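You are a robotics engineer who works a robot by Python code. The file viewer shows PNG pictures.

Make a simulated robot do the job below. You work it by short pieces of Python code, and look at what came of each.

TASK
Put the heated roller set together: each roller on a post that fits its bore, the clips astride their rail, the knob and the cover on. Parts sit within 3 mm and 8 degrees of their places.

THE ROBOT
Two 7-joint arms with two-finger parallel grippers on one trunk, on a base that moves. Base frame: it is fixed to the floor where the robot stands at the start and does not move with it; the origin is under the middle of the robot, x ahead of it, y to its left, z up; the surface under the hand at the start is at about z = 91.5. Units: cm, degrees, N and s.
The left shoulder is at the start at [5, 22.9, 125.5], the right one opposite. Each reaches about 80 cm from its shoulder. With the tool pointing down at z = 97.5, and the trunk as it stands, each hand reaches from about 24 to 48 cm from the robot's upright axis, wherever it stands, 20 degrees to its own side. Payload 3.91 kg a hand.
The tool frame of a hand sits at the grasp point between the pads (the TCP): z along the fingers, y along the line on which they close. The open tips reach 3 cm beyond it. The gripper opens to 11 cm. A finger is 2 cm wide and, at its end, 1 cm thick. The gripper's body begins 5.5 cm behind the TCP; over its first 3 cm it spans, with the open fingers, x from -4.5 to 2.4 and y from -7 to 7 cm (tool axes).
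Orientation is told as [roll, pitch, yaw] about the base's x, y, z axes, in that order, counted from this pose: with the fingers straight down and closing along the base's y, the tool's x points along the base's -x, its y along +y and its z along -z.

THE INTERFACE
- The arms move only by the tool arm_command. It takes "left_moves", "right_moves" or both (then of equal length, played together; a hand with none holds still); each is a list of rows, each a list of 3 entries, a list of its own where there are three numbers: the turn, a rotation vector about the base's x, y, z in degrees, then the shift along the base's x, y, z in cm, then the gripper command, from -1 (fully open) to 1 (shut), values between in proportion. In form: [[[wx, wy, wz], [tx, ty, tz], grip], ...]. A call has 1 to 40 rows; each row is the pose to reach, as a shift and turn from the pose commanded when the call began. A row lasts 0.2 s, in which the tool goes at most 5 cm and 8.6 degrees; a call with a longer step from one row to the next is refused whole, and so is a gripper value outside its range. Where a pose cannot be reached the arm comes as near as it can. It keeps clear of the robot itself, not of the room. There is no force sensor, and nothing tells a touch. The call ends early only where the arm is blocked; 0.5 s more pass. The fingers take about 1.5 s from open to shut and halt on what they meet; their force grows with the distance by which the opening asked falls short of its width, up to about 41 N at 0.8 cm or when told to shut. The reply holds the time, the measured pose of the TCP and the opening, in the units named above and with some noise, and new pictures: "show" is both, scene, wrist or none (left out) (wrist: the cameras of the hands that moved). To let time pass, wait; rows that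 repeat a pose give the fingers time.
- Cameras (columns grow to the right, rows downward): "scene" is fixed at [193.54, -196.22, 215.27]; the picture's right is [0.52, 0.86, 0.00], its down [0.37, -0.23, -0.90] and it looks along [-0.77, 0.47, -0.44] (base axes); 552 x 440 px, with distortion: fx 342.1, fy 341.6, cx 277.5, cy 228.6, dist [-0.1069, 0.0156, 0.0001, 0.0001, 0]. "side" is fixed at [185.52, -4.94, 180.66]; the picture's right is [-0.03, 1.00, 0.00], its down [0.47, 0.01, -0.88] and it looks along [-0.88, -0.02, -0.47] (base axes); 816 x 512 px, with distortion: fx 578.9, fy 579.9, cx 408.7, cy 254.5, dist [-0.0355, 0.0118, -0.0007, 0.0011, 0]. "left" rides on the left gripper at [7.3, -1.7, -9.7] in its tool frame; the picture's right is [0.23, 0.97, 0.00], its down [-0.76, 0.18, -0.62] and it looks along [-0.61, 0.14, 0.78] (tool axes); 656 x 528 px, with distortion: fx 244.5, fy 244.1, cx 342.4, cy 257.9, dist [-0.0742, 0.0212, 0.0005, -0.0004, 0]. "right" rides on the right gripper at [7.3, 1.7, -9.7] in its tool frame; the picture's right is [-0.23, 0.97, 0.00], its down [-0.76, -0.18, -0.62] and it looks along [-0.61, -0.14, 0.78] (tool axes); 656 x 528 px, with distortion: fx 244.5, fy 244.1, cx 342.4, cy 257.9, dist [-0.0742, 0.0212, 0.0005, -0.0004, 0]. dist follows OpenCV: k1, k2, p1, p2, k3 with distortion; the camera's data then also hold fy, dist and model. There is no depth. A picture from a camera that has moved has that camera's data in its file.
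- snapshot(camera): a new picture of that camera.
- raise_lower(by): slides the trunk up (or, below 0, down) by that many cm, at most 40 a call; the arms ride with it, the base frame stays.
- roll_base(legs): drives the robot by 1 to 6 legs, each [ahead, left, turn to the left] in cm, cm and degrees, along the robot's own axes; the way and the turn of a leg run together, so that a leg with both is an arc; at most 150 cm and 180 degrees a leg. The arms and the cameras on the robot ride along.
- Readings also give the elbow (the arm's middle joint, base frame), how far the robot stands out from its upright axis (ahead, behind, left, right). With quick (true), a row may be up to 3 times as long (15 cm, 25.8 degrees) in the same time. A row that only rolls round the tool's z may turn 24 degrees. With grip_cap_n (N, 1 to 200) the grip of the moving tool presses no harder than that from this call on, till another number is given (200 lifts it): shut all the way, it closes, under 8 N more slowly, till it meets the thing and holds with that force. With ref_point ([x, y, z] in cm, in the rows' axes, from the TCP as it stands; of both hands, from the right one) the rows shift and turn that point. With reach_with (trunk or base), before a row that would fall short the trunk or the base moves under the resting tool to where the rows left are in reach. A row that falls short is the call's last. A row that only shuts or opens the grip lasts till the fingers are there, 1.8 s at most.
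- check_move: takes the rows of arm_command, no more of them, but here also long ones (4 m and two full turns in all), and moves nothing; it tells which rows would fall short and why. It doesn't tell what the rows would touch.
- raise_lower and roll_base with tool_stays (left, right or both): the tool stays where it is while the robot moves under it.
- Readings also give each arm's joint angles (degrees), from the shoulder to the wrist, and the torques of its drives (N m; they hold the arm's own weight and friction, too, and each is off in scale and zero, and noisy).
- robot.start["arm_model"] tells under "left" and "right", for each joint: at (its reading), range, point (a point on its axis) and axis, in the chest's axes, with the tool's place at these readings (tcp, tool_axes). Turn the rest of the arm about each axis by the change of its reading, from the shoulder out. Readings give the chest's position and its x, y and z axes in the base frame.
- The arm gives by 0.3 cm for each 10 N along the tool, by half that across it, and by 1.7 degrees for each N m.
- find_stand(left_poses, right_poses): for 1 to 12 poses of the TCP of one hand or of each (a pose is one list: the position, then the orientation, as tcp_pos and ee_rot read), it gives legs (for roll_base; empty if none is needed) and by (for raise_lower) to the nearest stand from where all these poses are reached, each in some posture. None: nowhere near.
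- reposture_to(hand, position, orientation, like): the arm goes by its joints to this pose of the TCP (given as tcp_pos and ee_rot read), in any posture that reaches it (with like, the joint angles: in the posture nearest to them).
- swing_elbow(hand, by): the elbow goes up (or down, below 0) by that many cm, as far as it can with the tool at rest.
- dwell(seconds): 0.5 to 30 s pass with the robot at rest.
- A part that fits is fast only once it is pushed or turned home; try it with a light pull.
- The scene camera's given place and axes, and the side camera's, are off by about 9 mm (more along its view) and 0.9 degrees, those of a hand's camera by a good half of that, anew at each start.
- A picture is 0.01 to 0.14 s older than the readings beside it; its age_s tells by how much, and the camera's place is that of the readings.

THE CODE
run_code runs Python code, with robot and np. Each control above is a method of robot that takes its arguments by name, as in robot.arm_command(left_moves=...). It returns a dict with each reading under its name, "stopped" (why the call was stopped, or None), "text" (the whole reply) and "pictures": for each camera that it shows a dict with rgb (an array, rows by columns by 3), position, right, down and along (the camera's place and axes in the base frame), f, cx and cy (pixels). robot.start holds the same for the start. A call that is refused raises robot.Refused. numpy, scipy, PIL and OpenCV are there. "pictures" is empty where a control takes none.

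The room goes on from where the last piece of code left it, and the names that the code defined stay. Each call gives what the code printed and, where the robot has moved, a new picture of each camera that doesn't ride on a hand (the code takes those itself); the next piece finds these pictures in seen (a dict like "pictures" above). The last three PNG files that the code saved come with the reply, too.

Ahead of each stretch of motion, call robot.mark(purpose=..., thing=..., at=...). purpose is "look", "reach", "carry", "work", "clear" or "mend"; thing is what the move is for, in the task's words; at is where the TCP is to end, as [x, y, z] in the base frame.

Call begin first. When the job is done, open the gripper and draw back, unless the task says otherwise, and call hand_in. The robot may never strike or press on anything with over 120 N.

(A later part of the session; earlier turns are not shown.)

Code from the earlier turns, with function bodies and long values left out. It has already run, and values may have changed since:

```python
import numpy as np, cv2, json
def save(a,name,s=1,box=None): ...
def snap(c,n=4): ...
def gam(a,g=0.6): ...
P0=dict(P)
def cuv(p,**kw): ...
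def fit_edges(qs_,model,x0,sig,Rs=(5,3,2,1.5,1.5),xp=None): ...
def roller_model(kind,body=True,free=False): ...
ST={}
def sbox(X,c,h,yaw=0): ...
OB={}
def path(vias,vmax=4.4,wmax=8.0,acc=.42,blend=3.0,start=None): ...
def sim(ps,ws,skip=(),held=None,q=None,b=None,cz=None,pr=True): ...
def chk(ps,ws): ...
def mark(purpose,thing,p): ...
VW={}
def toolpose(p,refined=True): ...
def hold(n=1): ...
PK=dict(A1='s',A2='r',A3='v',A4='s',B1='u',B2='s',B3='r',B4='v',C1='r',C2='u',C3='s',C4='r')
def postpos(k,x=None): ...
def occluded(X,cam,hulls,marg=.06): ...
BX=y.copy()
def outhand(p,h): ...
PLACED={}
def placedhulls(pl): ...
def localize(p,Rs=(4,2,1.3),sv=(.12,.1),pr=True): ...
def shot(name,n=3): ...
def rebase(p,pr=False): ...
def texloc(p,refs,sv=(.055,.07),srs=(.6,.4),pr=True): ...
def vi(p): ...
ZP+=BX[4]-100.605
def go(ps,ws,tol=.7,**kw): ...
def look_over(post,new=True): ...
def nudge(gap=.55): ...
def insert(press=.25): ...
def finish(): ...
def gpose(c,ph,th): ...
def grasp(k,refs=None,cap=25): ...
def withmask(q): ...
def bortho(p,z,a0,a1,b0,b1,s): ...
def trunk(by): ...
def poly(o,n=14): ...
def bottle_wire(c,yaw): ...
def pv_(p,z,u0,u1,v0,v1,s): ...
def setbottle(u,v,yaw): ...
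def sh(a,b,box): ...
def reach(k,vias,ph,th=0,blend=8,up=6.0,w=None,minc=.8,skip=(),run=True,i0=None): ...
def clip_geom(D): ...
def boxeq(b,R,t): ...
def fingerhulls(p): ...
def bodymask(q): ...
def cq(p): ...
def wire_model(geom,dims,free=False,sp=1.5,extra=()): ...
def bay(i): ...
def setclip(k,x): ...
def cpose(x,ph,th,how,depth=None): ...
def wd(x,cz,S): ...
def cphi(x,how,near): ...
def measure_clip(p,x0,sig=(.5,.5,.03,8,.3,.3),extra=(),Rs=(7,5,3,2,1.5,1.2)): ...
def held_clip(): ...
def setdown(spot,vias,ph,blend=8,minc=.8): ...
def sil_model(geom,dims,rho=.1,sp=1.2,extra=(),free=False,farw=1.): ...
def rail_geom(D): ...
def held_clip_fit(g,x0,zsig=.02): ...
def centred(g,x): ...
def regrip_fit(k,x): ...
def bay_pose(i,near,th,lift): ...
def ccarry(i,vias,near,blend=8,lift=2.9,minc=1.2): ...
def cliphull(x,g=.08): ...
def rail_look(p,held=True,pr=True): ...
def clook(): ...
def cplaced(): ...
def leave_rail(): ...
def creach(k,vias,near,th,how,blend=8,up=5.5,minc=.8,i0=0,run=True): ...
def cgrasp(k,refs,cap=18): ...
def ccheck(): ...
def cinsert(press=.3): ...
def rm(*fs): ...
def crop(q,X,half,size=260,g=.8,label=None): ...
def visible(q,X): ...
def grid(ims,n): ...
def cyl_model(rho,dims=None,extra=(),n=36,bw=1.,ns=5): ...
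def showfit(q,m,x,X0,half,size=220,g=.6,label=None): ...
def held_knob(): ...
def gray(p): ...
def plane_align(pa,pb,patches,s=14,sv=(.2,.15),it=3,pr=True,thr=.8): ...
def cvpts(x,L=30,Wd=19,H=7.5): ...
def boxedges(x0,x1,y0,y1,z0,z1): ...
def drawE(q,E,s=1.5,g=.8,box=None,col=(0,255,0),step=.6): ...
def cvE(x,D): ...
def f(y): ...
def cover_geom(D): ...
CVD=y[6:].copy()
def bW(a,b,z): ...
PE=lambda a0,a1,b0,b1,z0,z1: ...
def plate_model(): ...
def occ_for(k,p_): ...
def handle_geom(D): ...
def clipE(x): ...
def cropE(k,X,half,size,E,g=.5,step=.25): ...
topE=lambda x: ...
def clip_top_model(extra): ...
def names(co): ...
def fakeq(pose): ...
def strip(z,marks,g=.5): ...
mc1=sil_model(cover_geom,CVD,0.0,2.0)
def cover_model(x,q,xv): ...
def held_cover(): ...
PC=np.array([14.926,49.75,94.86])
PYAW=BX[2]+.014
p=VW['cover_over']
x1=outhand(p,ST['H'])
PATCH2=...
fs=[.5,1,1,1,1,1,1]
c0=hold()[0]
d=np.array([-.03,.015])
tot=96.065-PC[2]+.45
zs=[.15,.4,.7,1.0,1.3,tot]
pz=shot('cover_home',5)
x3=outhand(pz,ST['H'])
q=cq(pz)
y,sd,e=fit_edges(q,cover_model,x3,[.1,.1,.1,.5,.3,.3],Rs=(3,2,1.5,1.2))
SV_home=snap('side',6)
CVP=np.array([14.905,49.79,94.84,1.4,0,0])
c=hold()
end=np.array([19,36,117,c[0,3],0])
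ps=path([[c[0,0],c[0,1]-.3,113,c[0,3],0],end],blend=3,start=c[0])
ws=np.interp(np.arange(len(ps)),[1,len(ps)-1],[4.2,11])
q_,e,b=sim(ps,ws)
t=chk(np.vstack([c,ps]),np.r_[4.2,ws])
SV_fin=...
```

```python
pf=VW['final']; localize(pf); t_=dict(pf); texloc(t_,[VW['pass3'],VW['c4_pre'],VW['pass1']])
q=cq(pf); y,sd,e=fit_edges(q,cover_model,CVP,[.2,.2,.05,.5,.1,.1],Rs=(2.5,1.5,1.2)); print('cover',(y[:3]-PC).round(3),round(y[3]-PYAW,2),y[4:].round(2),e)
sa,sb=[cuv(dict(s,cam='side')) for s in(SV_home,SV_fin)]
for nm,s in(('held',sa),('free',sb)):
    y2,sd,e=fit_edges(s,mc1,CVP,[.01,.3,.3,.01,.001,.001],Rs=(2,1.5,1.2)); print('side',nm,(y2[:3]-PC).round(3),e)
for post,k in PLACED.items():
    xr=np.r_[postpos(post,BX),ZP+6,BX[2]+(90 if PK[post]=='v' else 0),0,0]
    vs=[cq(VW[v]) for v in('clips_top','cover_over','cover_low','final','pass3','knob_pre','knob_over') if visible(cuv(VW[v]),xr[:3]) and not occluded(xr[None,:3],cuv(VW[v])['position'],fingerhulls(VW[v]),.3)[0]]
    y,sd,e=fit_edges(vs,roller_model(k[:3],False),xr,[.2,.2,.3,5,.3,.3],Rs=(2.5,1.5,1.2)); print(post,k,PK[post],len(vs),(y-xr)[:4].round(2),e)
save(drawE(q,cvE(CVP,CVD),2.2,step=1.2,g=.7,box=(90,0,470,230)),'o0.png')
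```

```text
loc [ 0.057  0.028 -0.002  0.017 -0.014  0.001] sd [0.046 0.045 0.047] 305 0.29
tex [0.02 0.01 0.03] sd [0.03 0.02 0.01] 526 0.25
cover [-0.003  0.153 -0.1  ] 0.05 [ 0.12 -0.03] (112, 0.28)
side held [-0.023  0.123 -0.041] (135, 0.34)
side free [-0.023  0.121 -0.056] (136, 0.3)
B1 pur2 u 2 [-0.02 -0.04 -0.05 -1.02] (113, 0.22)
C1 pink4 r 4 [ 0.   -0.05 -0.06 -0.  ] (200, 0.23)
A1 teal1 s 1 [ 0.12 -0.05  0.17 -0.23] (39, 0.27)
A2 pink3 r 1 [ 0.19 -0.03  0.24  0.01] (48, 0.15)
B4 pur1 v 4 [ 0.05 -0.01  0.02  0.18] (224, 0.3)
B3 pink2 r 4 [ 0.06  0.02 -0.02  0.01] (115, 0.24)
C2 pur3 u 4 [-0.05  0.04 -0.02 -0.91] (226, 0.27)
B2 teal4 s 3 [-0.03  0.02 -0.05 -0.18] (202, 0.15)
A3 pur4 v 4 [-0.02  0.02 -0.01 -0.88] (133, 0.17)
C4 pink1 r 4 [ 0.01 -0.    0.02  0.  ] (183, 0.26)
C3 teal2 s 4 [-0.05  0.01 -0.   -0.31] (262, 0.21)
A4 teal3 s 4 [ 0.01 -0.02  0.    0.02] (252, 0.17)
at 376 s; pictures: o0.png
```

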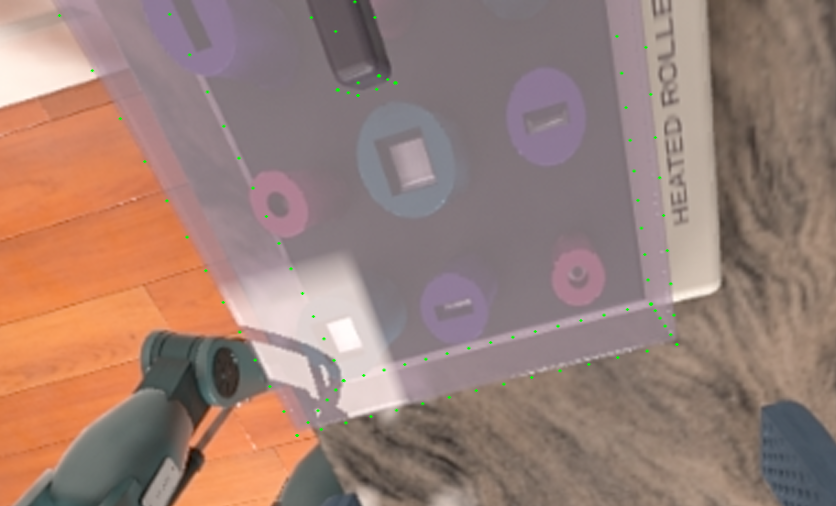

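```python
for post in('A1','A2'):
    k=PLACED[post]; xr=np.r_[postpos(post,BX),ZP+6,BX[2]+(90 if PK[post]=='v' else 0),0,0]; vs=[]; nm=[]
    for v,p_ in VW.items():
        if post in p_.get('placed',{}) and 'dv' in p_ and visible(cuv(p_),xr[:3]) and np.linalg.norm(cuv(p_)['position']-xr[:3])<42:
            H=fingerhulls(p_)+placedhulls({a:b for a,b in p_['placed'].items() if a!=post}); t,R=toolpose(p_); H.append(boxeq(((-2,2),(-2,2),(-1.5,6.5)),R,t))
            if not occluded(xr[None,:3],cuv(p_)['position'],H,.8)[0]: vs.append(cq(p_)); nm.append(v)
    y,sd,e=fit_edges(vs,roller_model(k[:3],False),xr,[.2,.2,.3,5,.3,.3],Rs=(2.5,1.5,1.2)); print(post,k,nm,(y-xr)[:4].round(2),sd[:3].round(2),e)
```

```text
A1 teal1 ['pur3_over', 'pur3_home', 'pur4_over', 'pur4_home', 'pass1', 'final'] [-0.02  0.02 -0.04  0.61] [0.   0.   0.01] (373, 0.24)
A2 pink3 ['pur3_over', 'pur3_home', 'pur4_over', 'pur4_home', 'c6_over', 'knob_grip', 'final'] [ 0.06 -0.04  0.   -0.  ] [0.01 0.   0.01] (285, 0.28)
at 376 s; pictures: none, as the robot has not moved
```

Request:
hand_in()

```text
Handed in.
```

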